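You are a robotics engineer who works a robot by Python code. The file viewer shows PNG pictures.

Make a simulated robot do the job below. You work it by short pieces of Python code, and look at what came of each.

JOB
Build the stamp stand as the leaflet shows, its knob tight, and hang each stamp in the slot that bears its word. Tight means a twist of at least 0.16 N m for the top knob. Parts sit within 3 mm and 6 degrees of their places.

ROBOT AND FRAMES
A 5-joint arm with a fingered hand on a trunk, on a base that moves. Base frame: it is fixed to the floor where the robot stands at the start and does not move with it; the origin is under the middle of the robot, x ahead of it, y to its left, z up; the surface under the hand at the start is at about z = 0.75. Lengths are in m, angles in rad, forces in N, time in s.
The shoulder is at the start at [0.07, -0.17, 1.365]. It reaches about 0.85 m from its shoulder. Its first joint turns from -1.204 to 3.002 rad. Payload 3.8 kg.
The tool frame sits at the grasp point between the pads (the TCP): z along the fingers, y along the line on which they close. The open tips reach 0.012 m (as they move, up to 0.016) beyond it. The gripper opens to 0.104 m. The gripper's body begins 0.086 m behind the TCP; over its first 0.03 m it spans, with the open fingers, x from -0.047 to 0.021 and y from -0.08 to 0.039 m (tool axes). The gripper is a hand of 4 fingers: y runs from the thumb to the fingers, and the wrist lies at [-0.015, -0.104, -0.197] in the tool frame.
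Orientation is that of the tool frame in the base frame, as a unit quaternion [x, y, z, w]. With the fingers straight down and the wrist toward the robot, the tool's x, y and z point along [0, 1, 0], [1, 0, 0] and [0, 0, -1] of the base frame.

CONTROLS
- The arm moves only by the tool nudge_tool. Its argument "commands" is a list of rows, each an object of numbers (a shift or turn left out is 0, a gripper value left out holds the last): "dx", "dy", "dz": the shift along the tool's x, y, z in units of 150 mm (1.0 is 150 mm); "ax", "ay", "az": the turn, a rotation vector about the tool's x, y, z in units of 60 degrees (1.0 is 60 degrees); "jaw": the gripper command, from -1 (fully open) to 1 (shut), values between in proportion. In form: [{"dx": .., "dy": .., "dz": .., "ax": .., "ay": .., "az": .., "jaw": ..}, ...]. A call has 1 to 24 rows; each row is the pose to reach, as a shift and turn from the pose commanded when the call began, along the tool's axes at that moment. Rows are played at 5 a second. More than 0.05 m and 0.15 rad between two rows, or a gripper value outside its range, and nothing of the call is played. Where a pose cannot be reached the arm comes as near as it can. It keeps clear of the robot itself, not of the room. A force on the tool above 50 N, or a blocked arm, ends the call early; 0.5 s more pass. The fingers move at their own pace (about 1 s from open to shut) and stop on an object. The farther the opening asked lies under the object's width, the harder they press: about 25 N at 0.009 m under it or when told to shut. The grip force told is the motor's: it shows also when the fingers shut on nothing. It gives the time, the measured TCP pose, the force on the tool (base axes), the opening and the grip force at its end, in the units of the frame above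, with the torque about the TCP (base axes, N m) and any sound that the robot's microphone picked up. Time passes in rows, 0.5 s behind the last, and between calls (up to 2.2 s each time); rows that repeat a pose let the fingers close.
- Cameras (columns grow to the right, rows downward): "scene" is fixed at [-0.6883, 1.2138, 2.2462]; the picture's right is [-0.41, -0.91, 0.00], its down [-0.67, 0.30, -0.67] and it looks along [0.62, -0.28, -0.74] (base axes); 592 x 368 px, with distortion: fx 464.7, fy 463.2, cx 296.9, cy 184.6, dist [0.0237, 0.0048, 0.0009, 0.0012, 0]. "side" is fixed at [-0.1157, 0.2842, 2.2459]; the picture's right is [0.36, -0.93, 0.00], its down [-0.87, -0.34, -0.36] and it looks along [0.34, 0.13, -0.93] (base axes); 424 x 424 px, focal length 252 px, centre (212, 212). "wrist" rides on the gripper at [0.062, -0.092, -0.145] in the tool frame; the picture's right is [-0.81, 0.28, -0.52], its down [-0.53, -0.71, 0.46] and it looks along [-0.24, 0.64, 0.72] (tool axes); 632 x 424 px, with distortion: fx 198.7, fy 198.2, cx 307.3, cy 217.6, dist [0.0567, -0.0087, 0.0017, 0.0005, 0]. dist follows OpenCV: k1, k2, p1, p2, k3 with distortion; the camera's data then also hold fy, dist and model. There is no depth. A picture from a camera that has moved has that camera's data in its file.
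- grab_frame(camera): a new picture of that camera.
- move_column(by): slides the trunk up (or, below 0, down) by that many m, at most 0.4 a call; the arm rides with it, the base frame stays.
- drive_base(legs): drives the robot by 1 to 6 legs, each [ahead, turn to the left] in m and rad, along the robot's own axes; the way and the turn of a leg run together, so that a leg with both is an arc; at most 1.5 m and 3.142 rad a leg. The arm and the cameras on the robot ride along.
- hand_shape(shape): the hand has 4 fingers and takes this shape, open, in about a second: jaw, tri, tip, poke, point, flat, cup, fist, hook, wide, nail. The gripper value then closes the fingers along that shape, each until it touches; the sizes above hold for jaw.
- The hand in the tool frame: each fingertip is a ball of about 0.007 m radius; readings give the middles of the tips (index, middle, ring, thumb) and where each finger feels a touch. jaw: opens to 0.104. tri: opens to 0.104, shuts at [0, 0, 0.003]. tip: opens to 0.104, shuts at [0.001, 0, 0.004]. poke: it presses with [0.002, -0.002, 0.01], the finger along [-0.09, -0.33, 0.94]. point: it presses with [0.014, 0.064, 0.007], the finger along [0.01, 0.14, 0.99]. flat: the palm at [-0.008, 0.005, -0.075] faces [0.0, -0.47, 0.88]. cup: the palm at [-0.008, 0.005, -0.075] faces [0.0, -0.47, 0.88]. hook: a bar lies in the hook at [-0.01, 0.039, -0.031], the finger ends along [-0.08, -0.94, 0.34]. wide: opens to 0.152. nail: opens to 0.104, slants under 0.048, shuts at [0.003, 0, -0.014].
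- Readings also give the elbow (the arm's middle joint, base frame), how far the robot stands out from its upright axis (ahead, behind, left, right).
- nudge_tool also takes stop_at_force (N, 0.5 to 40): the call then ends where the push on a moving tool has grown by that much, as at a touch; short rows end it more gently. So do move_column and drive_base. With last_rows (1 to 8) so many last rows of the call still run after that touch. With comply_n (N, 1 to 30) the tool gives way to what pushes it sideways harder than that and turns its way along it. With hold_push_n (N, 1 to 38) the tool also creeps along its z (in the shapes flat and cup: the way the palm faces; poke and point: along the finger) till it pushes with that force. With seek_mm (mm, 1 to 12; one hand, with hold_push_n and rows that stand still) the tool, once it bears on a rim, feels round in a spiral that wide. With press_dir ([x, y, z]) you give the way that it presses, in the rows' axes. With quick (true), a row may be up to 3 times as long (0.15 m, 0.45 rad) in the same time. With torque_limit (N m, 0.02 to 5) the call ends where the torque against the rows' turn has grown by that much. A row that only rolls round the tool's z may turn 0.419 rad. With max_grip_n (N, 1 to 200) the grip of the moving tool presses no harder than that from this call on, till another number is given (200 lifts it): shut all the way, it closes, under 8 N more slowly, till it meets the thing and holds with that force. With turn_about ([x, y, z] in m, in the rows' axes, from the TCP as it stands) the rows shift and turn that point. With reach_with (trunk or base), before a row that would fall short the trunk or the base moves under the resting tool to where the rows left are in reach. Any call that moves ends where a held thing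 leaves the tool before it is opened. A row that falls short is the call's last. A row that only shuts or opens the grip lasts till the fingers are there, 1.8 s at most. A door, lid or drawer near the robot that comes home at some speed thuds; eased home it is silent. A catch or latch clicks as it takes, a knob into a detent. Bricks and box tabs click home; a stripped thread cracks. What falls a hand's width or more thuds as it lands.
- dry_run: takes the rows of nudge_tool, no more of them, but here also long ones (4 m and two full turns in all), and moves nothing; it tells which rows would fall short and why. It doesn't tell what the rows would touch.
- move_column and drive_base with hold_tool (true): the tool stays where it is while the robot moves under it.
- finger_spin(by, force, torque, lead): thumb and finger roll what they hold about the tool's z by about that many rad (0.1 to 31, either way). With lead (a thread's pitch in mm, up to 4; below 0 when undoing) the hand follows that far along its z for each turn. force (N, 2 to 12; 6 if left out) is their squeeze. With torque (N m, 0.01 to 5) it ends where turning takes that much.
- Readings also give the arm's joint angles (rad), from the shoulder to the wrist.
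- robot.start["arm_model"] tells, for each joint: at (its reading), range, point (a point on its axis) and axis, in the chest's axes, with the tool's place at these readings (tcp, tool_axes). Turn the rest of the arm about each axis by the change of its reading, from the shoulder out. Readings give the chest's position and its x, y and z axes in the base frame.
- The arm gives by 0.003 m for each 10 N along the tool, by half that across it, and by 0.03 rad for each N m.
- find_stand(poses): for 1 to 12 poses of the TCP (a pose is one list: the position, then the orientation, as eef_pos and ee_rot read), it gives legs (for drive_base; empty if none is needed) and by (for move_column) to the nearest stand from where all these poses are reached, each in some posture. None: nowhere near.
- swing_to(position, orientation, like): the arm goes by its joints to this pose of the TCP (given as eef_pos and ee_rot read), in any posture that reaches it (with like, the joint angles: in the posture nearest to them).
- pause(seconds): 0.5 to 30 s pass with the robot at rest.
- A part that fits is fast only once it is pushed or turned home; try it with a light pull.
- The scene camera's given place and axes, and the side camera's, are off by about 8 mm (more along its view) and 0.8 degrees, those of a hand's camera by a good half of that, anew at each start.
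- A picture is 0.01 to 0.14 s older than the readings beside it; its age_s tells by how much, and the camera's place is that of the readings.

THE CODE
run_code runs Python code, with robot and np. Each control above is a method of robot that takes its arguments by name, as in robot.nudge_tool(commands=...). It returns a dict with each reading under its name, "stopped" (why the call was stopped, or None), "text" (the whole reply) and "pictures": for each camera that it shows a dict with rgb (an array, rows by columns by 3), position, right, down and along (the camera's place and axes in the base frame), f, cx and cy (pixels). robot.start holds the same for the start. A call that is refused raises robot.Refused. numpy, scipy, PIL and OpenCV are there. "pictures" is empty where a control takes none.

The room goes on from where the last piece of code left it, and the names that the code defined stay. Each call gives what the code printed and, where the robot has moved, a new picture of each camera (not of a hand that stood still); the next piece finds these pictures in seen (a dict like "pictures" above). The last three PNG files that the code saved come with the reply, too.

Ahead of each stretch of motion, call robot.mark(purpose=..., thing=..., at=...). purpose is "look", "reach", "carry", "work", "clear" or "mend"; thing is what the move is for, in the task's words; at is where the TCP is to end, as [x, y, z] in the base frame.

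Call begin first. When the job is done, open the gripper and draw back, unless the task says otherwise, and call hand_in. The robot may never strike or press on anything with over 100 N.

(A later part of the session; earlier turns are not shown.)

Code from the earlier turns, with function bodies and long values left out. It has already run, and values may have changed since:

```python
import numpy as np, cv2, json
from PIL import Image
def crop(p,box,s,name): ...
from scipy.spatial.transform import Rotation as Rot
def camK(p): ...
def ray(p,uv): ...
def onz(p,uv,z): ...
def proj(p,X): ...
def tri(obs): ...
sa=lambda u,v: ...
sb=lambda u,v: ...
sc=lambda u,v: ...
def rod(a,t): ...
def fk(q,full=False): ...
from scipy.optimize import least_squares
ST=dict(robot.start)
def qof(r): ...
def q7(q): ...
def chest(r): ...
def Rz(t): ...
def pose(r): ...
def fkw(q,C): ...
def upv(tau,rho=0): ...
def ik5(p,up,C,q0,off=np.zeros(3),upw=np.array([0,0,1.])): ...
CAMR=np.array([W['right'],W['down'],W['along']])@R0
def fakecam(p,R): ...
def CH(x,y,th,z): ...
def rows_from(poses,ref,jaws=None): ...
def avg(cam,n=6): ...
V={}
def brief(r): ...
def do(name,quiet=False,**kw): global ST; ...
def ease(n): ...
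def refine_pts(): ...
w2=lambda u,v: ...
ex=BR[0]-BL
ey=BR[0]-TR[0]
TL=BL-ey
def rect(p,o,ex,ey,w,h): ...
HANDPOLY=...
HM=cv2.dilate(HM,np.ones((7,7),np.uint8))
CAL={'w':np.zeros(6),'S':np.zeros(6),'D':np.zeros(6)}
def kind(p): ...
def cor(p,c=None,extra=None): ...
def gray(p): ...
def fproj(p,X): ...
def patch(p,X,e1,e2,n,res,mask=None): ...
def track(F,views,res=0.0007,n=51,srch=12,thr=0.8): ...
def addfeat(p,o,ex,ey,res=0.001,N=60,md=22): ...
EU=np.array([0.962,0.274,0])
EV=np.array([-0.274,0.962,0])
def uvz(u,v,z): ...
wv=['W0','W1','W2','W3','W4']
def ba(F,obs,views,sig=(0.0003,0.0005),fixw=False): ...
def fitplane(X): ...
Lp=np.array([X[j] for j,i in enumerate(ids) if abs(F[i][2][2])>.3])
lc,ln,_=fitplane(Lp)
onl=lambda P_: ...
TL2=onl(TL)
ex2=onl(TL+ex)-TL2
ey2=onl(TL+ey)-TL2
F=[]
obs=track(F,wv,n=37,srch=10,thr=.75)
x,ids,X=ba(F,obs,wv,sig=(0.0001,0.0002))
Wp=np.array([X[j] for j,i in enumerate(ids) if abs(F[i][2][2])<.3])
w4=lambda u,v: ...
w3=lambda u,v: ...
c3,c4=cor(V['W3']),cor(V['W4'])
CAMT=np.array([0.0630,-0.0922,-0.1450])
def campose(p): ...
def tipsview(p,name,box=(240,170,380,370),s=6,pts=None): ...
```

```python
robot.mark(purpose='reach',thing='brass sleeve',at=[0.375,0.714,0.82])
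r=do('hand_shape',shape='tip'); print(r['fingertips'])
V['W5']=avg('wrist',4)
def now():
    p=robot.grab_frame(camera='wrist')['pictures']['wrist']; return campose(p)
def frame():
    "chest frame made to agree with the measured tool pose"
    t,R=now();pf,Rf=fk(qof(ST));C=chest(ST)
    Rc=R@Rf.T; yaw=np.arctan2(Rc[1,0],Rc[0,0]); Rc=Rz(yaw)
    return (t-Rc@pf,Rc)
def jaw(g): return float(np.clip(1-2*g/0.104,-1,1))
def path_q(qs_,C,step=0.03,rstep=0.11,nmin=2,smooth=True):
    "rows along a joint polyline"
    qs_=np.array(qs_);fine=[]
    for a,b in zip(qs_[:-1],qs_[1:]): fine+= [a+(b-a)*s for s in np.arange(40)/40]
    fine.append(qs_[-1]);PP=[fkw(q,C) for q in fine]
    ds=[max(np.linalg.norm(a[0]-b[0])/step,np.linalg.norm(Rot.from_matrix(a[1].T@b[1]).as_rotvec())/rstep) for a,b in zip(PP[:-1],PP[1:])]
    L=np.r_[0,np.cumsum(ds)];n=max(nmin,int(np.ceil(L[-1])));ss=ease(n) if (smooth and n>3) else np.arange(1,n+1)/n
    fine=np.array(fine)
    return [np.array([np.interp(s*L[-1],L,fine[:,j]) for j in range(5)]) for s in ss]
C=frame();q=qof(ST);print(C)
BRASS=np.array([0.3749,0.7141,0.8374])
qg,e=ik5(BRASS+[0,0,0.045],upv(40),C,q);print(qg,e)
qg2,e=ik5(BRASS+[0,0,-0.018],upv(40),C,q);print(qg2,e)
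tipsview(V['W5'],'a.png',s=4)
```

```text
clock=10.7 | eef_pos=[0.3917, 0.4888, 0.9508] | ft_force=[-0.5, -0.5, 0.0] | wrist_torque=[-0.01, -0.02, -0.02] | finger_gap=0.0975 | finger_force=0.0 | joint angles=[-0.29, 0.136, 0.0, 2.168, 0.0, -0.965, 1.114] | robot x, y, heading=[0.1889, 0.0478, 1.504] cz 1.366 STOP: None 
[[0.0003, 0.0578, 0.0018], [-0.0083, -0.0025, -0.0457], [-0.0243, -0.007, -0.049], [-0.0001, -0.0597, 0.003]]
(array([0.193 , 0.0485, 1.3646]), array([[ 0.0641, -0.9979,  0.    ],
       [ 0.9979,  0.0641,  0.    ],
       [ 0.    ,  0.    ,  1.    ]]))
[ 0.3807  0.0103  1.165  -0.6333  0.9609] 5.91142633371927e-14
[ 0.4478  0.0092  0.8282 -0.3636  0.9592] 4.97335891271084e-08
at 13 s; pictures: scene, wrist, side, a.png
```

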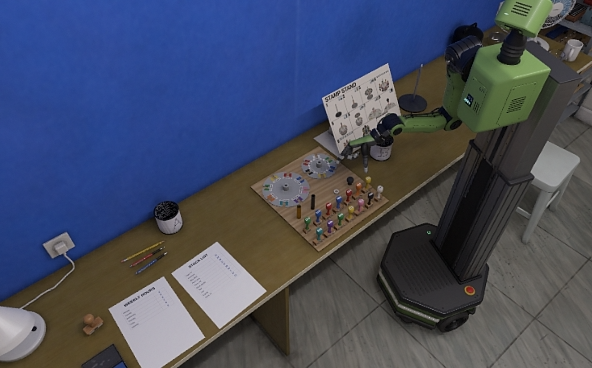

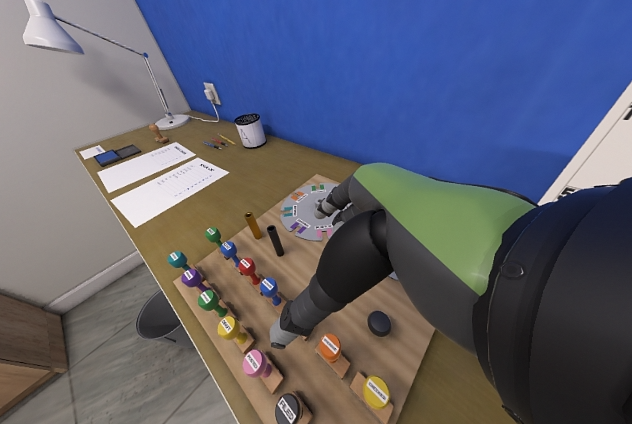

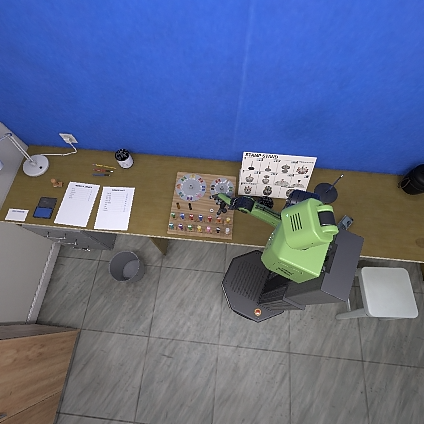

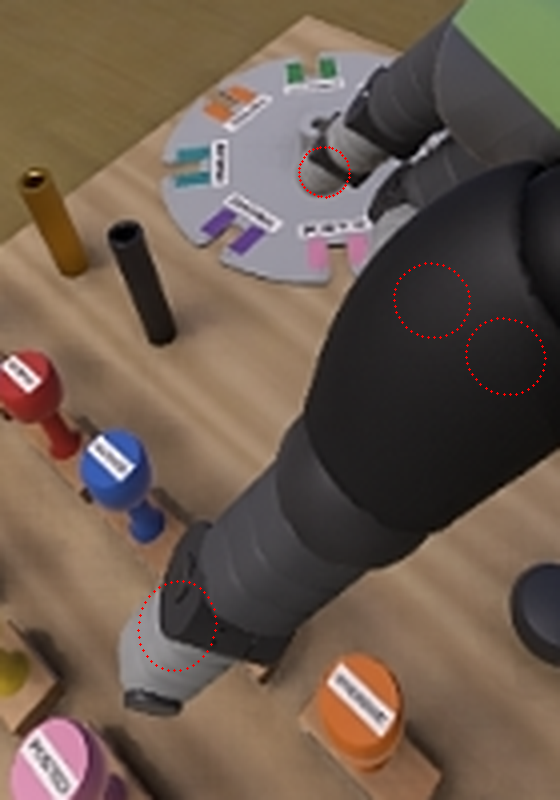

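```python
def arm(qlist,C=None,gap=None,jaws=None,step=0.03,rstep=0.11,nmin=2,hold=0,dry=False,quiet=False,smooth=True,**kw):
    C=frame() if C is None else C
    q=qof(ST);qq=path_q([q]+list(qlist),C,step,rstep,nmin,smooth);qq+= [qq[-1]]*hold
    if gap is not None: jaws=[jaw(gap)]*len(qq)
    rows=rows_from([fkw(a,C) for a in qq],fkw(q,C),jaws)
    assert len(rows)<=24,len(rows)
    d=robot.dry_run(commands=rows)
    if dry or 'every row is in reach' not in d['text']: print(len(rows),d['text'].split('\n')[0]); return None
    r=do('nudge_tool',quiet=quiet,commands=rows,**kw)
    t,R=now();pg,Rg=fkw(qq[-1],C)
    print('  tcp',t,'err mm',(t-pg)*1000,'rot',Rot.from_matrix(R@Rg.T).as_rotvec())
    return r
r=arm([qg],C,gap=0.045)
print(r['fingertips'])
V['W6']=avg('wrist',8)
tipsview(V['W6'],'a.png',box=(140,150,400,400),s=5)
```

```text
clock=17.6 | eef_pos=[0.3745, 0.7131, 0.8813] | ft_force=[-1.0, 0.6, -0.4] | wrist_torque=[-0.01, -0.01, 0.03] | finger_gap=0.0451 | finger_force=0.1 | joint angles=[0.382, 0.009, 0.0, 1.159, 0.0, -0.63, 0.963] | robot x, y, heading=[0.1889, 0.0478, 1.504] cz 1.366 STOP: None {"joints allow a turn about the tool's z of": [0.0, 0.0]}
  tcp [0.3732 0.7143 0.8827] err mm [-1.6612  0.197   0.3317] rot [-0.0009  0.0033 -0.0049]
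[[0.0003, 0.0298, 0.0042], [-0.0092, -0.0047, -0.047], [-0.0251, -0.0072, -0.0549], [0.0, -0.03, 0.0036]]
at 18 s; pictures: scene, wrist, side, a.png
```

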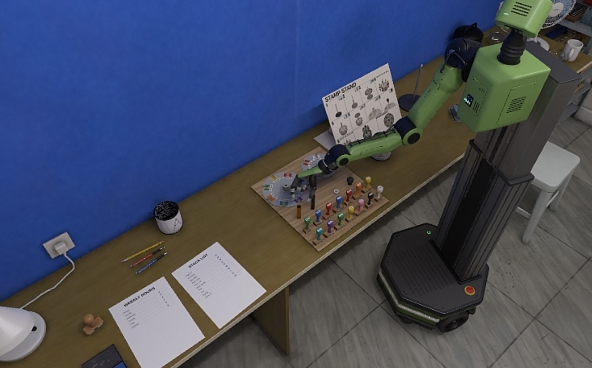

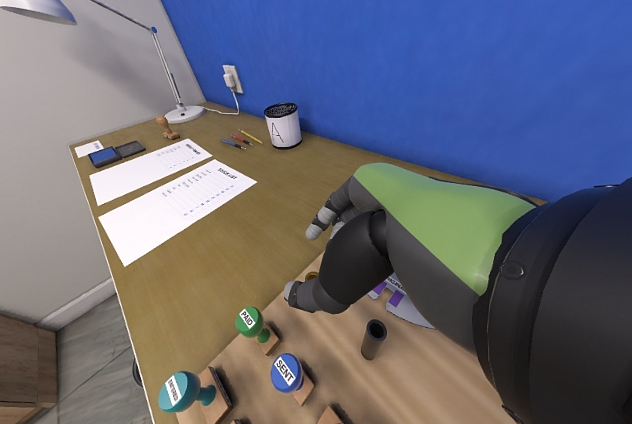

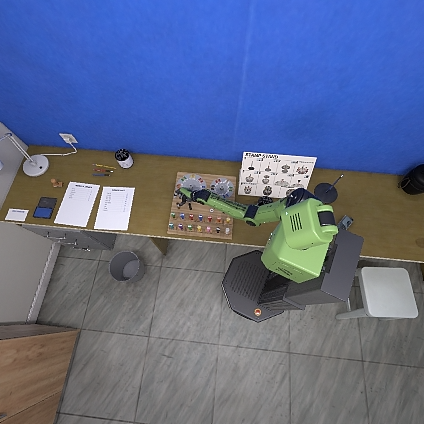

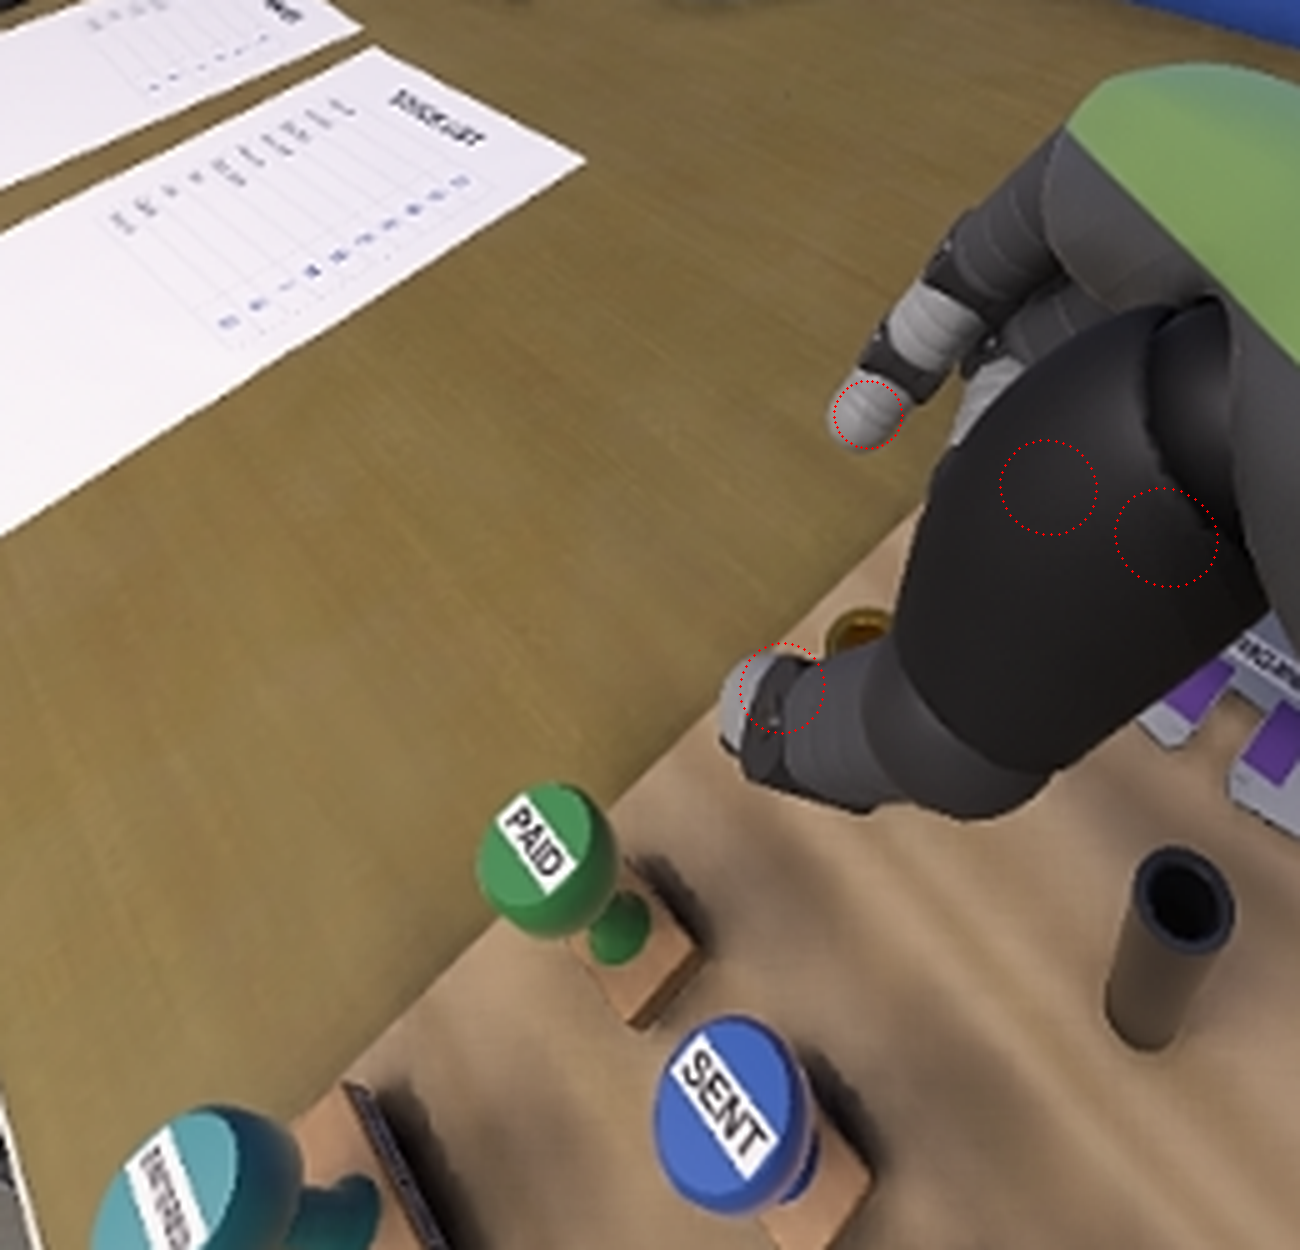

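```python
M6=np.zeros((424,632),np.uint8);cv2.fillPoly(M6,[np.array([(304,232),(320,205),(352,175),(357,164),(385,161),(430,180),(500,190),(540,204),(600,186),(632,180),(632,424),(500,424),(478,355),(425,322),(392,275),(350,306),(335,315),(290,309),(282,295),(290,279),(318,277),(326,243),(312,241)])],1)
V['W6']['mask']=cv2.dilate(M6,np.ones((5,5),np.uint8))
F0=[(X[ids.index(i)] if i in ids else f[0],f[1],f[2]) for i,f in enumerate(F) if abs(f[2][2])>.3]
F=list(F0);G=['L']*len(F)
addfeat(V['W3'],uvz(.85,.65,.771),-EV*.44,-EU*.24,N=80,md=14);G+=['Wh']*(len(F)-len(G))
addfeat(V['W6'],uvz(.72,1.35,.757),-EV*.55,-EU*.34,N=70,md=14);G+=['P']*(len(F)-len(G))
wv=['W0','W1','W2','W3','W4','W6']
obs=track(F,wv,n=37,srch=10,thr=.75)
F2=[(uvz(u,0.6035-0.0558*i,.841),-EV,-EU) for u in (.484,.419) for i in range(7)]+[(np.array([0.3955,0.6437,0.8459]),-EV,-EU)]
o2=track(F2,wv,res=0.0005,n=35,srch=10,thr=.75)
obs+=[(i+len(F),k,uv) for i,k,uv in o2];F+=F2;G+=['St']*14+['x']
print([(i,k) for i,k,_ in o2])
x,ids,X=ba(F,obs,wv,sig=(0.0001,0.0002))
for g in ('Wh','P','St','x'): print(g,np.array([np.r_[X[j]@EU,X[j]@EV,X[j][2],sum(o[0]==i for o in obs)] for j,i in enumerate(ids) if G[i]==g]))
```

```text
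[(0, 'W6'), (0, 'W4'), (1, 'W6'), (1, 'W4'), (14, 'W6'), (14, 'W3'), (14, 'W4')]
w [-0.0007 -0.0024 -0.0046 -0.0031  0.0085 -0.0018] +- [0.0004 0.0011 0.0015 0.0011 0.0006 0.0003]
W0 32 med px 0.02 [-0. -0. -0.  0. -0.  0.]
W1 51 med px 0.02 [ 0.  0.  0. -0.  0. -0.]
W2 50 med px 0.03 [-0.     -0.      0.      0.0001  0.      0.0001]
W3 49 med px 0.04 [-0.      0.0002 -0.0001 -0.0002 -0.     -0.    ]
W4 30 med px 0.08 [-0.     -0.     -0.      0.0001  0.0001  0.0001]
W6 18 med px 0.08 [ 0.     -0.      0.     -0.     -0.0001 -0.0001]
Wh [[0.7122 0.281  0.7754 2.    ]
 [0.6939 0.5902 0.7729 2.    ]
 [0.7271 0.2829 0.7756 2.    ]
 [0.6137 0.538  0.7695 2.    ]
 [0.7499 0.2949 0.7754 2.    ]
 [0.7688 0.3318 0.7752 2.    ]
 [0.7588 0.3108 0.7754 2.    ]
 [0.6286 0.5301 0.7703 2.    ]
 [0.7834 0.3453 0.7755 2.    ]
 [0.6534 0.5864 0.771  2.    ]
 [0.7581 0.3581 0.7747 2.    ]
 [0.7548 0.3425 0.7754 2.    ]
 [0.6457 0.6008 0.77   2.    ]
 [0.6192 0.5129 0.7722 2.    ]
 [0.6354 0.5795 0.7709 2.    ]
 [0.7245 0.5929 0.7715 2.    ]
 [0.7666 0.2966 0.7757 2.    ]
 [0.7686 0.6016 0.7691 2.    ]
 [0.7112 0.6093 0.7694 2.    ]
 [0.7418 0.2819 0.7755 2.    ]
 [0.7189 0.627  0.7686 2.    ]
 [0.8155 0.6335 0.7673 2.    ]]
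P [[0.6493 0.9715 0.7575 3.    ]
 [0.648  1.0097 0.7561 3.    ]
 [0.6703 0.9069 0.7574 3.    ]
 [0.3813 1.1579 0.7549 2.    ]
 [0.6462 1.0516 0.7571 3.    ]
 [0.5446 0.9386 0.7572 2.    ]
 [0.5967 0.9443 0.7568 3.    ]
 [0.5167 0.9405 0.7566 2.    ]
 [0.5696 0.9445 0.7566 2.    ]
 [0.6228 0.9489 0.757  3.    ]
 [0.5791 1.0505 0.7557 2.    ]
 [0.5519 1.0446 0.7557 2.    ]
 [0.5906 1.0802 0.757  2.    ]
 [0.3855 0.888  0.7574 2.    ]
 [0.5375 1.0739 0.7567 2.    ]]
St [[0.4844 0.6035 0.842  2.    ]
 [0.4843 0.5479 0.8413 2.    ]]
x [[0.557  0.5107 0.8469 3.    ]]
at 18 s; pictures: none, as the robot has not moved
```

```python
CAL['i']=np.zeros(5)
_cor0=cor
def cor(p,c=None,extra=None,intr=None):
    if p.get('cor'): return p
    d=_cor0(p,c,extra)
    if kind(p)=='w':
        i=CAL['i'] if intr is None else intr
        d['f']=p['f']*(1+i[0]);d['fy']=p['fy']*(1+i[0]);d['cx']=p['cx']+i[1];d['cy']=p['cy']+i[2];d['dist']=p['dist']+np.r_[i[3],i[4],0,0,0]
    return d
def ba2(F,G,obs,views,sig=(0.0001,0.0002),isig=(0.01,2,2,0.01,0.003),planes=('P',),verbose=True):
    ids=sorted({o[0] for o in obs});ix={i:j for j,i in enumerate(ids)};nv=len(views);n0=11
    by={k:(np.array([ix[o[0]] for o in obs if o[1]==k],int),np.array([o[2] for o in obs if o[1]==k])) for k in views}
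    x0=np.r_[CAL['w'],CAL['i'],np.zeros(6*nv),np.concatenate([F[i][0] for i in ids])]
    for j,k in enumerate(views):
        if kind(V[k])!='w': x0[n0+6*j:n0+6+6*j]=CAL[kind(V[k])]
    X0=x0[n0+6*nv:].copy();Gi=np.array([G[i] for i in ids])
    def cam(x,j,k):
        e=x[n0+6*j:n0+6+6*j]
        return (cor(V[k],x[:6]+e,intr=x[6:11]),e/np.repeat(sig,3)) if kind(V[k])=='w' else (cor(V[k],e),e/np.repeat([.012,.014],3))
    def f(x):
        X=x[n0+6*nv:].reshape(-1,3);r=[]
        for j,k in enumerate(views):
            c,pr=cam(x,j,k);r.append(pr)
            if len(by[k][0]): r.append(((fproj(c,X[by[k][0]])-by[k][1])/0.15).ravel())
        for g in planes:
            z=X[Gi==g,2]
            if len(z): r.append((z-z.mean())/0.0004)
        Lq=X[Gi=='L']
        if len(Lq)>5:
            A=np.c_[Lq@EV,Lq@np.cross(ln,EV),np.ones(len(Lq))];d=Lq@ln;r.append((d-A@np.linalg.lstsq(A,d,rcond=None)[0])/0.0003)
        r.append(x[:6]/np.repeat([.004,.008],3));r.append(x[6:11]/np.array(isig)); r.append((x[n0+6*nv:]-X0)/0.03); return np.concatenate(r)
    sc_=np.full(len(x0),1e-3);sc_[7:9]=0.3
    s=least_squares(f,x0,loss='soft_l1',x_scale=sc_,max_nfev=25)
    x=s.x;X=x[n0+6*nv:].reshape(-1,3);sd=np.sqrt(np.diag(np.linalg.inv(s.jac.T@s.jac)))
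    print('cost',round(s.cost,1),'w',x[:6],'+-',sd[:6],'\n intr',x[6:11],'+-',sd[6:11])
    if verbose:
      for j,k in enumerate(views):
        c,_=cam(x,j,k)
        if len(by[k][0]): print(k,len(by[k][0]),'med px',np.median(np.linalg.norm(fproj(c,X[by[k][0]])-by[k][1],axis=1)).round(2),x[n0+6*j:n0+6+6*j])
    return x,ids,X
for isig in [(1e-5,1e-3,1e-3,1e-5,1e-5),(0.01,2,2,0.01,0.003)]:
    x,ids,X=ba2(F,G,obs,wv,isig=isig)
    for g in ('Wh','P','St','x'): print(g,np.array([X[j][2] for j,i in enumerate(ids) if G[i]==g]))
```

```text
cost 39.2 w [-0.0002 -0.0028 -0.0025 -0.0037  0.0077 -0.0019] +- [0.0003 0.0006 0.0012 0.0007 0.0004 0.0003] 
 intr [-0.  0. -0.  0.  0.] +- [0.    0.001 0.001 0.    0.   ]
W0 32 med px 0.03 [ 0.     -0.     -0.      0.0001  0.      0.    ]
W1 51 med px 0.04 [-0.  0.  0. -0. -0. -0.]
W2 50 med px 0.05 [ 0.0001 -0.0001  0.      0.0001  0.0002  0.0002]
W3 49 med px 0.06 [-0.0001  0.0001 -0.0001 -0.0004 -0.0002 -0.0001]
W4 30 med px 0.08 [-0.     -0.     -0.      0.0002  0.0001  0.0002]
W6 18 med px 0.06 [ 0.     -0.      0.     -0.0001 -0.0001 -0.0003]
Wh [0.7727 0.7709 0.7728 0.7676 0.7726 0.7724 0.7726 0.7683 0.7727 0.769  0.772  0.7727 0.7681 0.7702 0.769  0.7695 0.7728 0.767  0.7674 0.7727 0.7666 0.7652]
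P [0.7558 0.7556 0.7558 0.7557 0.7558 0.7557 0.7557 0.7557 0.7557 0.7557 0.7557 0.7557 0.7557 0.7558 0.7557]
St [0.8406 0.8399]
x [0.8453]
cost 31.6 w [-0.     -0.0039 -0.0017 -0.0039  0.0075 -0.0018] +- [0.0007 0.0007 0.0017 0.0011 0.0007 0.0003] 
 intr [-0.0056  0.0037 -0.4006  0.0022 -0.0006] +- [0.0029 0.4071 0.2997 0.0015 0.0005]
W0 32 med px 0.02 [-0. -0. -0.  0.  0. -0.]
W1 51 med px 0.03 [-0.  0. -0. -0. -0.  0.]
W2 50 med px 0.03 [ 0.     -0.      0.      0.0001  0.0001  0.    ]
W3 49 med px 0.04 [-0.      0.0002 -0.     -0.0002 -0.     -0.    ]
W4 30 med px 0.07 [ 0.     -0.0001  0.      0.0003  0.0005  0.0002]
W6 18 med px 0.05 [-0.      0.      0.     -0.0001 -0.0003 -0.0003]
Wh [0.7734 0.7726 0.7735 0.7686 0.7734 0.7732 0.7734 0.7695 0.7735 0.7704 0.7727 0.7734 0.7693 0.7714 0.7702 0.7715 0.7738 0.7694 0.7693 0.7736 0.7685 0.7679]
P [0.7562 0.756  0.7562 0.7561 0.7561 0.7561 0.7561 0.7561 0.7561 0.7561 0.7561 0.7561 0.7561 0.7561 0.7561]
St [0.8405 0.8396]
x [0.8456]
at 18 s; pictures: none, as the robot has not moved
```

```python
x,ids,X=ba2(F,G,obs,wv,isig=(1e-5,1e-3,1e-3,1e-5,1e-5),verbose=False);CAL['w']=x[:6].copy()
def circ(c,r,n=48,ax=None):
    a=np.linspace(0,2*np.pi,n,endpoint=False)[:,None]
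    if ax is None: e1,e2=np.array([1.,0,0]),np.array([0,1.,0])
    else: e1=np.cross(ax,[0,1.,0]);e1/=np.linalg.norm(e1);e2=np.cross(ax,e1)
    return np.array(c)+r*(np.cos(a)*e1+np.sin(a)*e2)
def zoom(p,Xc,half=20,s=10,curves=(),gamma=1.0,px=None):
    c=cor(p);u,v=fproj(c,Xc)[0] if px is None else px;u0,v0=int(round(u))-half,int(round(v))-half
    im=Image.fromarray((255*(np.clip(p.get('rgbf',p['rgb']),0,255)/255.)**gamma).astype(np.uint8)).crop((u0,v0,u0+2*half,v0+2*half));im=np.array(im.resize((2*half*s,2*half*s),Image.BICUBIC))
    cols=[(255,0,0),(0,255,0),(0,255,255),(255,0,255),(255,255,0)]
    for j,cu in enumerate(curves):
        for a,b in (fproj(c,cu)-[u0,v0]+.5)*s: cv2.circle(im,(int(round(a-.5)),int(round(b-.5))),1,cols[j%5],-1)
    cv2.putText(im,f'{u0},{v0}',(2,12),0,.45,(255,255,255),1)
    return im
def save(ims,name,cols=None):
    cols=cols or len(ims);ims=list(ims)
    while len(ims)%cols: ims.append(np.zeros_like(ims[0]))
    Image.fromarray(np.vstack([np.hstack(ims[i:i+cols]) for i in range(0,len(ims),cols)])).save(name)
BRASS=tri([(cor(V['W3']),w3(232,588)),(cor(V['W4']),w4(596,338))])[0];BLACK=X[-1].copy();print(BRASS,BLACK)
save([zoom(V[k],B_,16,12,[circ(B_,.0075),circ(B_,.0055,24)],.7) for B_ in (BRASS,BLACK) for k in('W3','W4','W6')],'a.png',3)
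PT=tri([(cor(V['W0']),sc(992,184)),(cor(V['W1']),(190.5,111)),(cor(V['W2']),(512.5,105.5))]);print(PT);PT=PT[0]
save([zoom(V[k],PT-[0,0,.012],16,12,[],.8) for k in('W0','W1','W2')],'b.png')
```

```text
cost 39.2 w [-0.0002 -0.0028 -0.0025 -0.0037  0.0077 -0.0019] +- [0.0003 0.0006 0.0012 0.0007 0.0004 0.0003] 
 intr [-0.  0. -0.  0.  0.] +- [0.    0.001 0.001 0.    0.   ]
[0.3756 0.7156 0.8363] [0.3967 0.645  0.8453]
(array([ 0.8219, -0.1271,  0.9972]), [0.0013, 0.0015, 0.0002])
at 18 s; pictures: a.png, b.png
```

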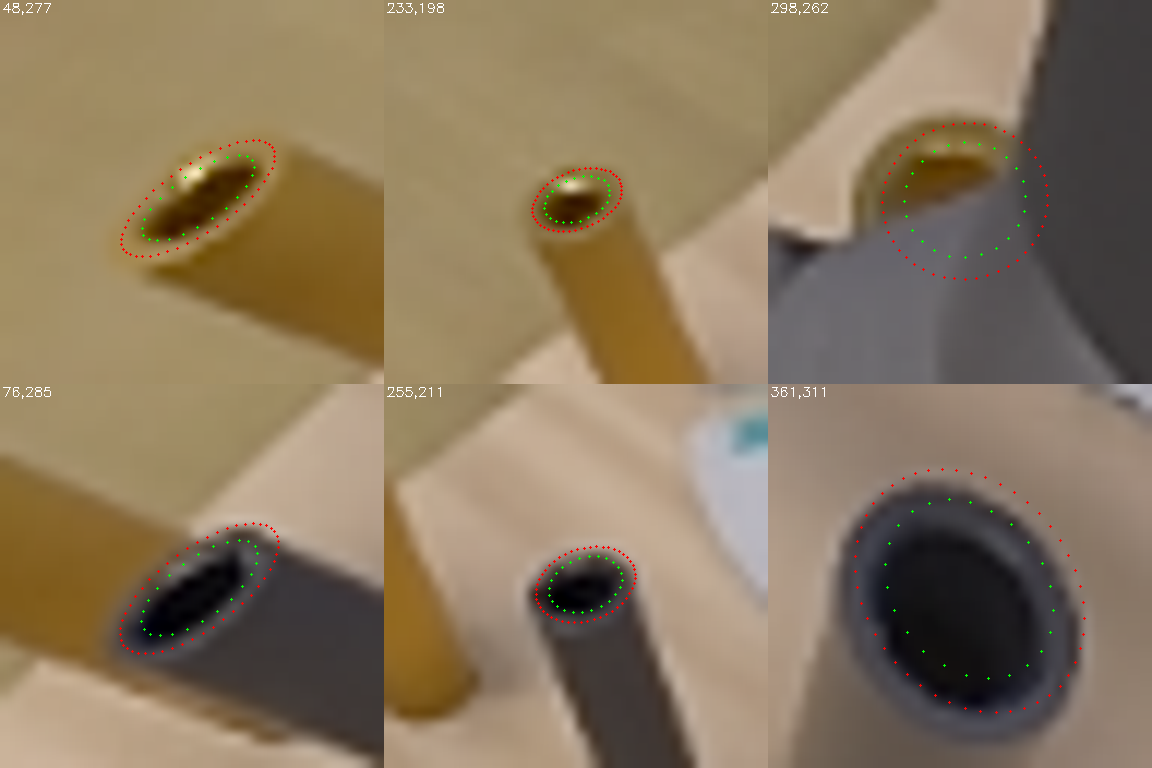

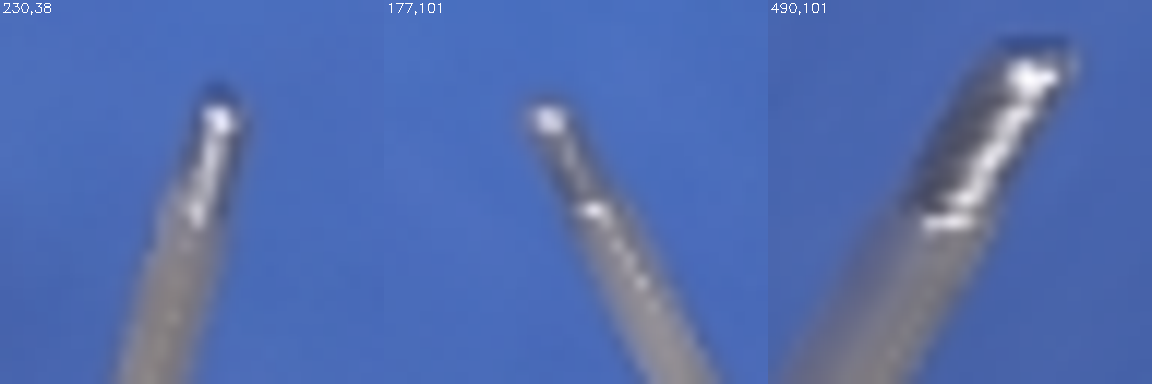

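```python
from scipy.ndimage import map_coordinates
def img(p): return p.get('rgbf',p['rgb']).astype(np.float32)
def edges(p,uv,nrm,R,mask=None,thr=3.):
    t=np.arange(-R-1,R+1.01,0.25);pts=uv[:,None,:]+t[None,:,None]*nrm[:,None,:];im=img(p);h,w=im.shape[:2]
    tan=np.c_[-nrm[:,1],nrm[:,0]][:,None,:]
    prof=sum(np.stack([map_coordinates(im[...,c],[(pts+k*tan)[...,1],(pts+k*tan)[...,0]],order=3 if k==0 else 1,mode='nearest') for c in range(3)],-1)*wt for k,wt in((0,.5),(-.7,.25),(.7,.25)))
    g=np.linalg.norm(prof[:,4:]-prof[:,:-4],axis=2);tt=t[2:-2]
    j=np.argmax(g*np.exp(-.5*(tt/(R*.9))**2),1);out=np.zeros(len(uv));ok=np.ones(len(uv),bool)
    for i in range(len(uv)):
        k=j[i]
        while 0<k<len(tt)-1 and max(g[i,k-1],g[i,k+1])>g[i,k]: k+=1 if g[i,k+1]>g[i,k-1] else -1
        if k in(0,len(tt)-1) or g[i,k]<thr: ok[i]=False;continue
        a,b,c=g[i,k-1:k+2];out[i]=tt[k]+.25*.5*(a-c)/(a-2*b+c-1e-9)
    ok&=(uv[:,0]>2)&(uv[:,0]<w-3)&(uv[:,1]>2)&(uv[:,1]<h-3)
    if mask is not None: ok&=mask[np.clip(uv[:,1].round().astype(int),0,h-1),np.clip(uv[:,0].round().astype(int),0,w-1)]==0
    return uv+out[:,None]*nrm,ok
def basis(ax):
    e1=np.cross([0,1.,0],ax);e1/=np.linalg.norm(e1);return e1,np.cross(ax,e1)
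def sil(c,top,bot,r,parts='lt',n=16,s0=0.05,s1=.95):
    "outline pieces of a cylinder as a list of polylines: l lines, t far top arc, b near bottom arc, T whole top"
    ax=top-bot;L=np.linalg.norm(ax);ax=ax/L;v=c['position']-top;v=v-ax*(v@ax);D=np.linalg.norm(v);e1=v/D;e2=np.cross(ax,e1);a0=np.arccos(min(r/D,1));out=[]
    P_=lambda a:r*(np.cos(a)[:,None]*e1+np.sin(a)[:,None]*e2)
    if 'l' in parts:
        for sg in(1,-1): out.append(top-np.linspace(s0,s1,n)[:,None]*ax*L+P_(np.array([sg*a0])))
    if 't' in parts: out.append(top+P_(np.linspace(a0,2*np.pi-a0,n)))
    if 'T' in parts: out.append(top+P_(np.linspace(0,2*np.pi,2*n,endpoint=False)))
    if 'n' in parts: out.append(top+P_(np.linspace(-a0,a0,n)))
    if 'b' in parts: out.append(bot+P_(np.linspace(-a0,a0,n)))
    return out
def efit(views,model,x0,psig,Rs=(3,2,1.5,1.2),thr=3.,verbose=True):
    x0=np.array(x0,float);x=x0.copy();psig=np.array(psig,float);cs=[cor(p) for p in views]
    for R in Rs:
        data=[]
        for i,(p,c) in enumerate(zip(views,cs)):
            uvs=[fproj(c,cu) for cu in model(x,c,i)];tn=np.vstack([np.gradient(u,axis=0) for u in uvs]);uv=np.vstack(uvs)
            nr=np.c_[tn[:,1],-tn[:,0]];nr/=np.linalg.norm(nr,axis=1)[:,None]+1e-9
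            e,ok=edges(p,uv,nr,R,p.get('mask',HM if kind(p)=='w' else None),thr);data.append((e,nr,ok))
        def res(x): return [(((fproj(c,np.vstack(model(x,c,i)))-e)*nr).sum(1))[ok] for i,(c,(e,nr,ok)) in enumerate(zip(cs,data))]
        s=least_squares(lambda x:np.r_[np.concatenate(res(x))/0.3,(x-x0)/psig],x,loss='cauchy',x_scale=psig);x=s.x
    sd=np.sqrt(np.diag(np.linalg.inv(s.jac.T@s.jac)))
    if verbose: print('fit',x,'sd',sd,[(len(r),round(float(np.median(np.abs(r))),2)) for r in res(x) if len(r)])
    return x
Z=np.array([0,0,1.])
mB=lambda x,c,i:sil(c,x[:3],np.r_[x[:2],x[4]],x[3],'ltb')
vs=[V[k] for k in('W3','W4','W6')]
xb=efit(vs,mB,np.r_[BLACK,.008,.766],[.003]*3+[.001,.003])
xr=efit(vs,lambda x,c,i:sil(c,x[:3],np.r_[x[:2],x[4]],x[3],'ltb' if i==1 else 'lt',s1=.9 if i==1 else .4),np.r_[BRASS,.008,xb[4]],[.003]*3+[.0003,.001])
mP=lambda x,c,i:sil(c,np.r_[x[:2],x[2]-.017],np.r_[x[4:6],.77],x[3],'l',n=40,s0=.02)
vs=[V[k] for k in('W0','W1','W2')]
xp=efit(vs,mP,np.r_[PT,.005,PT[:2]],[.003,.003,1e-5,.001,.003,.003],Rs=(4,3,2,1.5))
xt=efit(vs,lambda x,c,i:sil(c,x[:3],x[:3]-Z*.015,x[3],'l',n=8,s0=.25)+sil(c,x[:3],x[:3]-Z*.015,x[3]*.7,'t',n=6),np.r_[xp[:2],PT[2],.004],[.003,.003,.003,.001])
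save([zoom(V[k],xb[:3]-Z*.03,40,5,sil(cor(V[k]),xb[:3],np.r_[xb[:2],xb[4]],xb[3],'ltb')+sil(cor(V[k]),xr[:3],np.r_[xr[:2],xr[4]],xr[3],'ltb'),.7) for k in('W3','W4','W6')]+[zoom(V[k],PT-[0,0,.03],25,8,mP(xp,cor(V[k]),0)+sil(cor(V[k]),xt[:3],xt[:3]-Z*.015,xt[3],'lt',n=6),.8) for k in('W0','W1','W2')],'a.png',3)
```

```text
fit [0.3955 0.6447 0.8444 0.0078 0.7658] sd [0.0001 0.0001 0.0002 0.     0.0003] [(62, 0.17), (64, 0.08), (64, 0.19)]
fit [0.3745 0.7183 0.8316 0.0088 0.764 ] sd [0.0001 0.0003 0.0005 0.0001 0.0006] [(47, 0.09), (64, 0.13), (8, 0.29)]
fit [ 0.824  -0.1276  0.9972  0.0049  0.8239 -0.1274] sd [0.0002 0.0001 0.     0.     0.0005 0.0002] [(80, 0.11), (79, 0.07), (34, 0.06)]
fit [ 0.8224 -0.128   0.9973  0.0011] sd [0.0002 0.0001 0.0003 0.0001] [(22, 0.11), (22, 0.22), (22, 0.26)]
at 18 s; pictures: a.png
```

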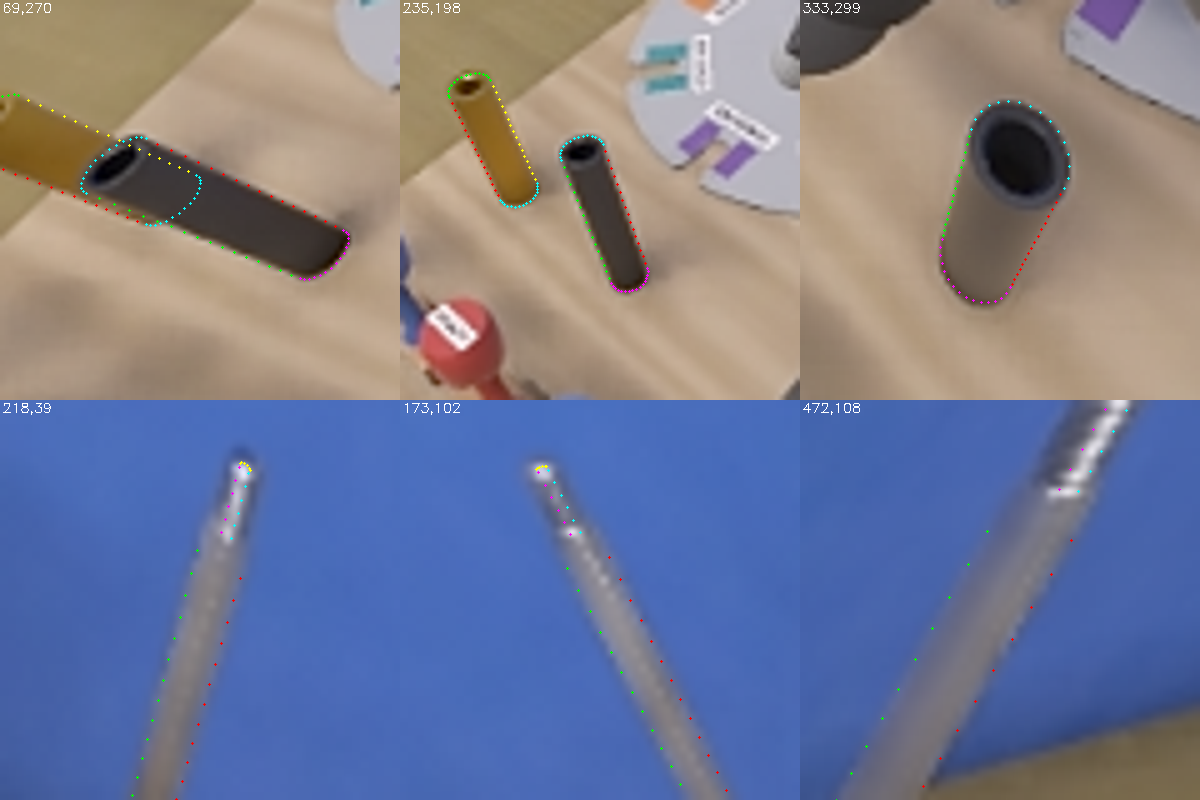

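```python
def mR(x,c,i):
    top,bot=x[:3],np.r_[x[:2],x[4]]
    if i==0: return sil(c,top,bot,x[3],'l',s0=.03,s1=.25,n=8)
    if i==1: return sil(c,top,bot,x[3],'ltb')
    return [sil(c,top,bot,x[3],'t',n=30)[0]]
m6=np.ones((424,632),np.uint8);cv2.fillPoly(m6,[np.array([(302,279),(302,268),(317,268),(317,274),(308,278)])],0)
W6b=dict(V['W6']);W6b['mask']=m6
xr=efit([V['W3'],V['W4'],W6b],mR,[0.3750,0.7165,0.8345,.008,.7658],[.003]*3+[.0003,.0005])
print(xr[:3]@EU,xr[:3]@EV,xb[:3]@EU,xb[:3]@EV)
save([zoom(V[k],xr[:3],16,12,[circ(xr[:3],xr[3]),circ(xr[:3],.0055,24)],.7) for k in('W3','W4','W6')],'a.png',3)
```

```text
fit [0.3746 0.718  0.8326 0.0088 0.7644] sd [0.0001 0.0003 0.0006 0.0001 0.0006] [(16, 0.07), (62, 0.13), (21, 0.09)]
0.5571042442954812 0.5881051424366738 0.5570976498815939 0.5118085345048221
at 18 s; pictures: a.png
```

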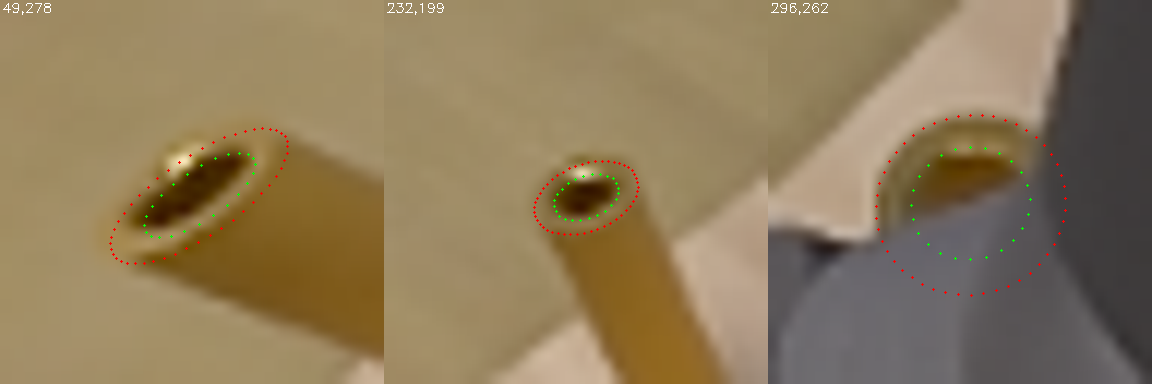

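```python
BRASS=np.array([0.3746,0.718,0.834]);POST=np.array([0.8240,-0.1275,0.9985])
PIN=np.array([0.0003,0,0.004])
C=frame();q=qof(ST)
qa,e=ik5(BRASS+[0,0,0.015],upv(33),C,q,PIN);qb,e=ik5(BRASS+[0,0,-0.016],upv(33),C,qa,PIN)
robot.mark(purpose='reach',thing='brass sleeve',at=[0.375,0.718,0.82])
r=arm([qa,qb],C,gap=0.04,step=0.015,stop_at_force=3)
print(r['fingertips'])
V['W7']=avg('wrist',8)
t,R=campose(V['W7']);print('pinch',t+R@PIN,'up in tool',R.T@Z)
save([zoom(V['W7'],BRASS,45,10,[circ(BRASS,.009),circ(BRASS,.0055,24),np.array([t+R@f for f in r['fingertips']])],.7)],'a.png')
```

```text
clock=20.5 | eef_pos=[0.3777, 0.7147, 0.8184] | ft_force=[0.6, 0.8, -0.6] | wrist_torque=[-0.03, -0.02, 0.02] | finger_gap=0.04 | finger_force=0.1 | joint angles=[0.492, 0.012, 0.0, 0.813, 0.0, -0.473, 0.834] | robot x, y, heading=[0.1889, 0.0478, 1.504] cz 1.366 STOP: None {"joints allow a turn about the tool's z of": [0.0, 0.0]}
  tcp [0.3785 0.715  0.8211] err mm [ 2.0054 -1.4127 -0.0589] rot [-0.0007 -0.0028  0.0037]
[[-0.0006, 0.0262, 0.0053], [-0.0092, -0.0047, -0.047], [-0.0251, -0.0072, -0.0549], [0.0001, -0.0275, 0.0031]]
pinch [0.3766 0.7166 0.8179] up in tool [ 0.5424  0.0013 -0.8401]
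at 20 s; pictures: scene, wrist, side, a.png
```

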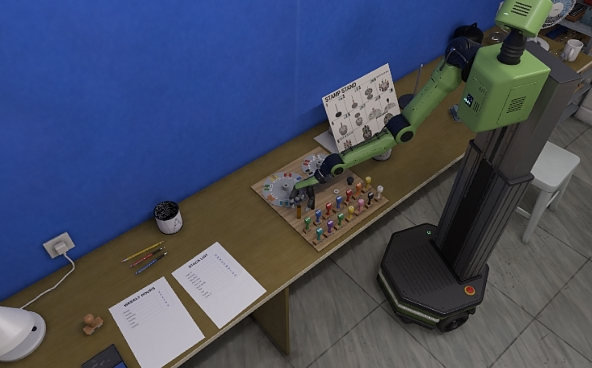

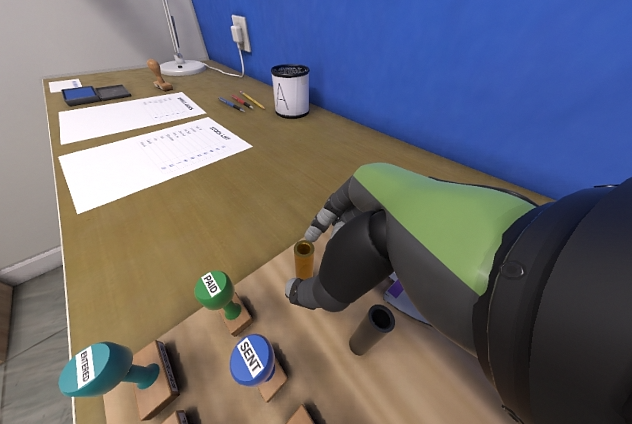

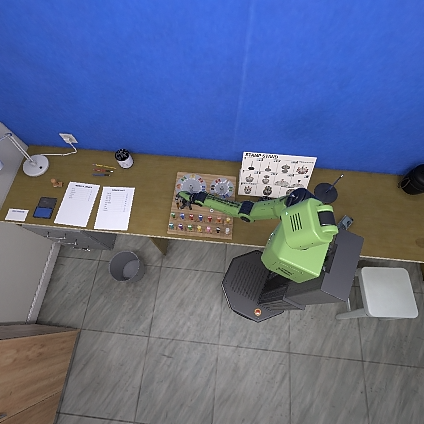

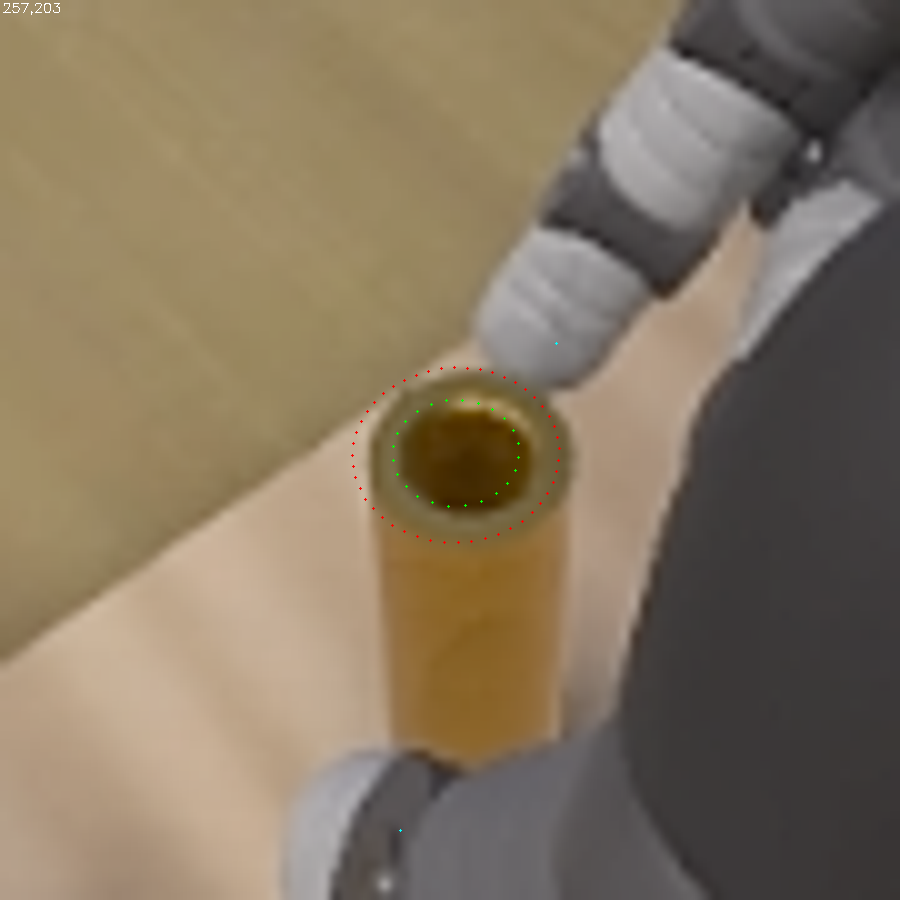

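```python
m7=np.ones((424,632),np.uint8);cv2.fillPoly(m7,[np.array([(280,230),(302,236),(313,242),(318,250),(317,274),(290,276)])],0)
W7b=dict(V['W7']);W7b['mask']=m7
def mR2(x,c,i):
    top,bot=x[:3],np.r_[x[:2],x[4]]
    if i<3: return mR(x,c,i)
    return sil(c,top,bot,x[3],'lt',n=24,s1=.6)
xr=efit([V['W3'],V['W4'],W6b,W7b],mR2,[0.3755,0.7178,0.834,.0088,.7658],[.003]*3+[.0003,.0005])
print('axis in tool',R.T@(np.r_[xr[:2],(t+R@PIN)[2]]-t))
xb=efit([V['W3'],V['W4'],V['W6'],dict(V['W7'],mask=V['W6']['mask'])],mB,xb,[.003]*3+[.001,.003])
```

```text
fit [0.375  0.7161 0.8358 0.0087 0.766 ] sd [0.0001 0.0002 0.0003 0.0001 0.0004] [(16, 0.1), (62, 0.22), (20, 0.42), (72, 0.21)]
axis in tool [ 0.0011 -0.0014  0.0045]
fit [0.3956 0.644  0.8462 0.0078 0.7665] sd [0.0001 0.     0.0003 0.     0.0002] [(60, 0.18), (64, 0.18), (64, 0.76), (64, 0.18)]
at 20 s; pictures: none, as the robot has not moved
```

```python
V['W7']['mask']=V['W6']['mask']
wv=['W0','W1','W2','W3','W4','W6','W7']
F=list(F0);G=['L']*len(F)
addfeat(V['W3'],uvz(.85,.65,.771),-EV*.44,-EU*.24,N=60,md=14);G+=['Wh']*(len(F)-len(G))
addfeat(V['W7'],uvz(.72,1.35,.756),-EV*.55,-EU*.34,N=60,md=14);G+=['P']*(len(F)-len(G))
obs=track(F,wv,n=37,srch=10,thr=.75)
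F2=[(uvz(u,0.6035-0.0558*i,.8405),-EV,-EU) for u in (.484,.419) for i in range(5)]+[(np.array([0.3955,0.6445,0.8453]),-EV,-EU),(np.array([0.375,0.7165,0.835]),-EV,-EU)]
o2=track(F2,wv,res=0.0005,n=31,srch=8,thr=.6)
obs+=[(i+len(F),k,uv) for i,k,uv in o2];F+=F2;G+=['St']*10+['x']*2
print([(i,k) for i,k,_ in o2])
F3=[(uvz(u,v,.7555),-EV,-EU) for u in np.arange(.4,.8,.04) for v in (.68,.72,.76,.8,.84)]
o3=track(F3,['W4','W6','W7','W3'],res=0.001,n=41,srch=6,thr=.7);print(len(o3))
obs+=[(i+len(F),k,uv) for i,k,uv in o3];F+=F3;G+=['T']*len(F3)
for sg in [(0.0001,0.0002),(0.001,0.001)]:
    x,ids,X=ba2(F,G,obs,wv,sig=sg,isig=(1e-5,1e-3,1e-3,1e-5,1e-5),planes=('P','T','St'))
    for g in ('Wh','St','x'): print(g,np.array([X[j][2] for j,i in enumerate(ids) if G[i]==g]))
    print(X[[j for j,i in enumerate(ids) if G[i]=='x']])
```

```text
[(0, 'W7'), (0, 'W6'), (1, 'W7'), (1, 'W4'), (1, 'W6'), (10, 'W6'), (10, 'W3'), (10, 'W4'), (11, 'W3'), (11, 'W4')]
125
cost 136.7 w [-0.0004 -0.003  -0.0028 -0.0038  0.0078 -0.0017] +- [0.0003 0.0005 0.0011 0.0006 0.0004 0.0003] 
 intr [-0. -0. -0.  0. -0.] +- [0.    0.001 0.001 0.    0.   ]
W0 31 med px 0.02 [ 0. -0.  0.  0.  0.  0.]
W1 50 med px 0.03 [-0.      0.0001  0.     -0.0001 -0.     -0.0001]
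W2 48 med px 0.04 [ 0.0001 -0.0001  0.      0.0001  0.0002  0.0001]
W3 64 med px 0.06 [-0.      0.0001 -0.     -0.0001 -0.0008 -0.0002]
W4 53 med px 0.09 [-0.     -0.0001 -0.      0.0004  0.0001  0.0001]
W6 57 med px 0.06 [ 0.0004  0.      0.      0.0001 -0.0001 -0.0011]
W7 58 med px 0.07 [-0.0002  0.      0.     -0.0004  0.0001  0.0003]
Wh [0.7728 0.7719 0.7729 0.7686 0.7726 0.7725 0.7728 0.7693 0.7728 0.772  0.77   0.7727 0.7692 0.7712 0.7701]
St [0.8399 0.84  ]
x [0.8462 0.8365]
[[0.3957 0.6443 0.8462]
 [0.3749 0.7148 0.8365]]
cost 106.6 w [-0.0009 -0.0027 -0.0015 -0.0026  0.0081 -0.0016] +- [0.001  0.0013 0.0017 0.0013 0.0013 0.0011] 
 intr [-0. -0. -0. -0. -0.] +- [0.    0.001 0.001 0.    0.   ]
W0 31 med px 0.02 [-0.     -0.0002  0.0003  0.0001  0.0002  0.    ]
W1 50 med px 0.02 [-0.0002  0.0003  0.0001 -0.0002  0.     -0.    ]
W2 48 med px 0.02 [ 0.0006 -0.      0.      0.0001  0.0003  0.0002]
W3 64 med px 0.04 [-0.      0.0004 -0.0004  0.     -0.0015 -0.0002]
W4 53 med px 0.07 [-0.0008 -0.0002 -0.0004  0.0003  0.0014  0.0001]
W6 57 med px 0.05 [ 0.0007 -0.0001  0.0002  0.0002 -0.0009 -0.001 ]
W7 58 med px 0.06 [-0.0003 -0.0003  0.0001 -0.0006  0.0003  0.0009]
Wh [0.7694 0.7711 0.7695 0.7673 0.7692 0.7689 0.7693 0.768  0.7692 0.7683 0.769  0.769  0.7682 0.7699 0.769 ]
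St [0.8395 0.8394]
x [0.8454 0.8352]
[[0.3957 0.6454 0.8454]
 [0.3747 0.7168 0.8352]]
at 20 s; pictures: none, as the robot has not moved
```

```python
CAL['w']=x[:6].copy()
r=do('nudge_tool',commands=[{'jaw':1.0}],max_grip_n=15)
print(r['text'])
V['W8']=avg('wrist',8)
t,R=campose(V['W8'])
save([zoom(V[k],BRASS,30,10,[],.7,px=(305,255)) for k in('W7','W8')],'a.png')
```

```text
clock=22.6 | eef_pos=[0.3783, 0.7149, 0.8201] | ft_force=[0.9, 0.9, 0.0] | wrist_torque=[-0.02, -0.01, 0.03] | finger_gap=0.0101 | finger_force=14.7 | joint angles=[0.492, 0.012, 0.0, 0.815, 0.0, -0.473, 0.834] | robot x, y, heading=[0.1889, 0.0478, 1.504] cz 1.366 STOP: None {'mean force': [0.54, 0.46, 0.27], 'touch': [[0.0028, 0.0067, 0.0051], None, None, [-0.0001, -0.0097, 0.0026]], "joints allow a turn about the tool's z of": [0.0, 0.0]}
clock: 22.6
eef_pos: [0.3783, 0.7149, 0.8201]
ee_rot: [0.331, 0.901, 0.098, -0.265]
ft_force: [0.9, 0.9, 0.0]
mean force: [0.54, 0.46, 0.27]
wrist_torque: [-0.02, -0.01, 0.03]
finger_gap: 0.0101
finger_force: 14.7
shape: tip
fingertips: [[0.0015, 0.0102, 0.0053], [-0.0094, -0.0026, -0.053], [-0.0249, -0.0072, -0.0605], [-0.001, -0.0144, 0.0015]]
touch: [[0.0028, 0.0067, 0.0051], -, -, [-0.0001, -0.0097, 0.0026]]
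joint angles: [0.492, 0.012, 0.0, 0.815, 0.0, -0.473, 0.834]
elbow: [0.3816, 0.2948, 1.0802]
joints allow a turn about the tool's z of: [0.0, 0.0]
trunk travel left (down, up): [-0.818, 0.122]
robot x, y, heading: [0.1889, 0.0478, 1.504]
stands out: [0.705, 0.272, 0.309, 0.309]
chest position: [0.1924, 0.0481, 1.366]
chest axes: [[0.0656, 0.9978, -0.0001], [-0.9978, 0.0656, 0.0002], [0.0002, 0.0, 1.0]]
at 23 s; pictures: scene, wrist, side, a.png
```

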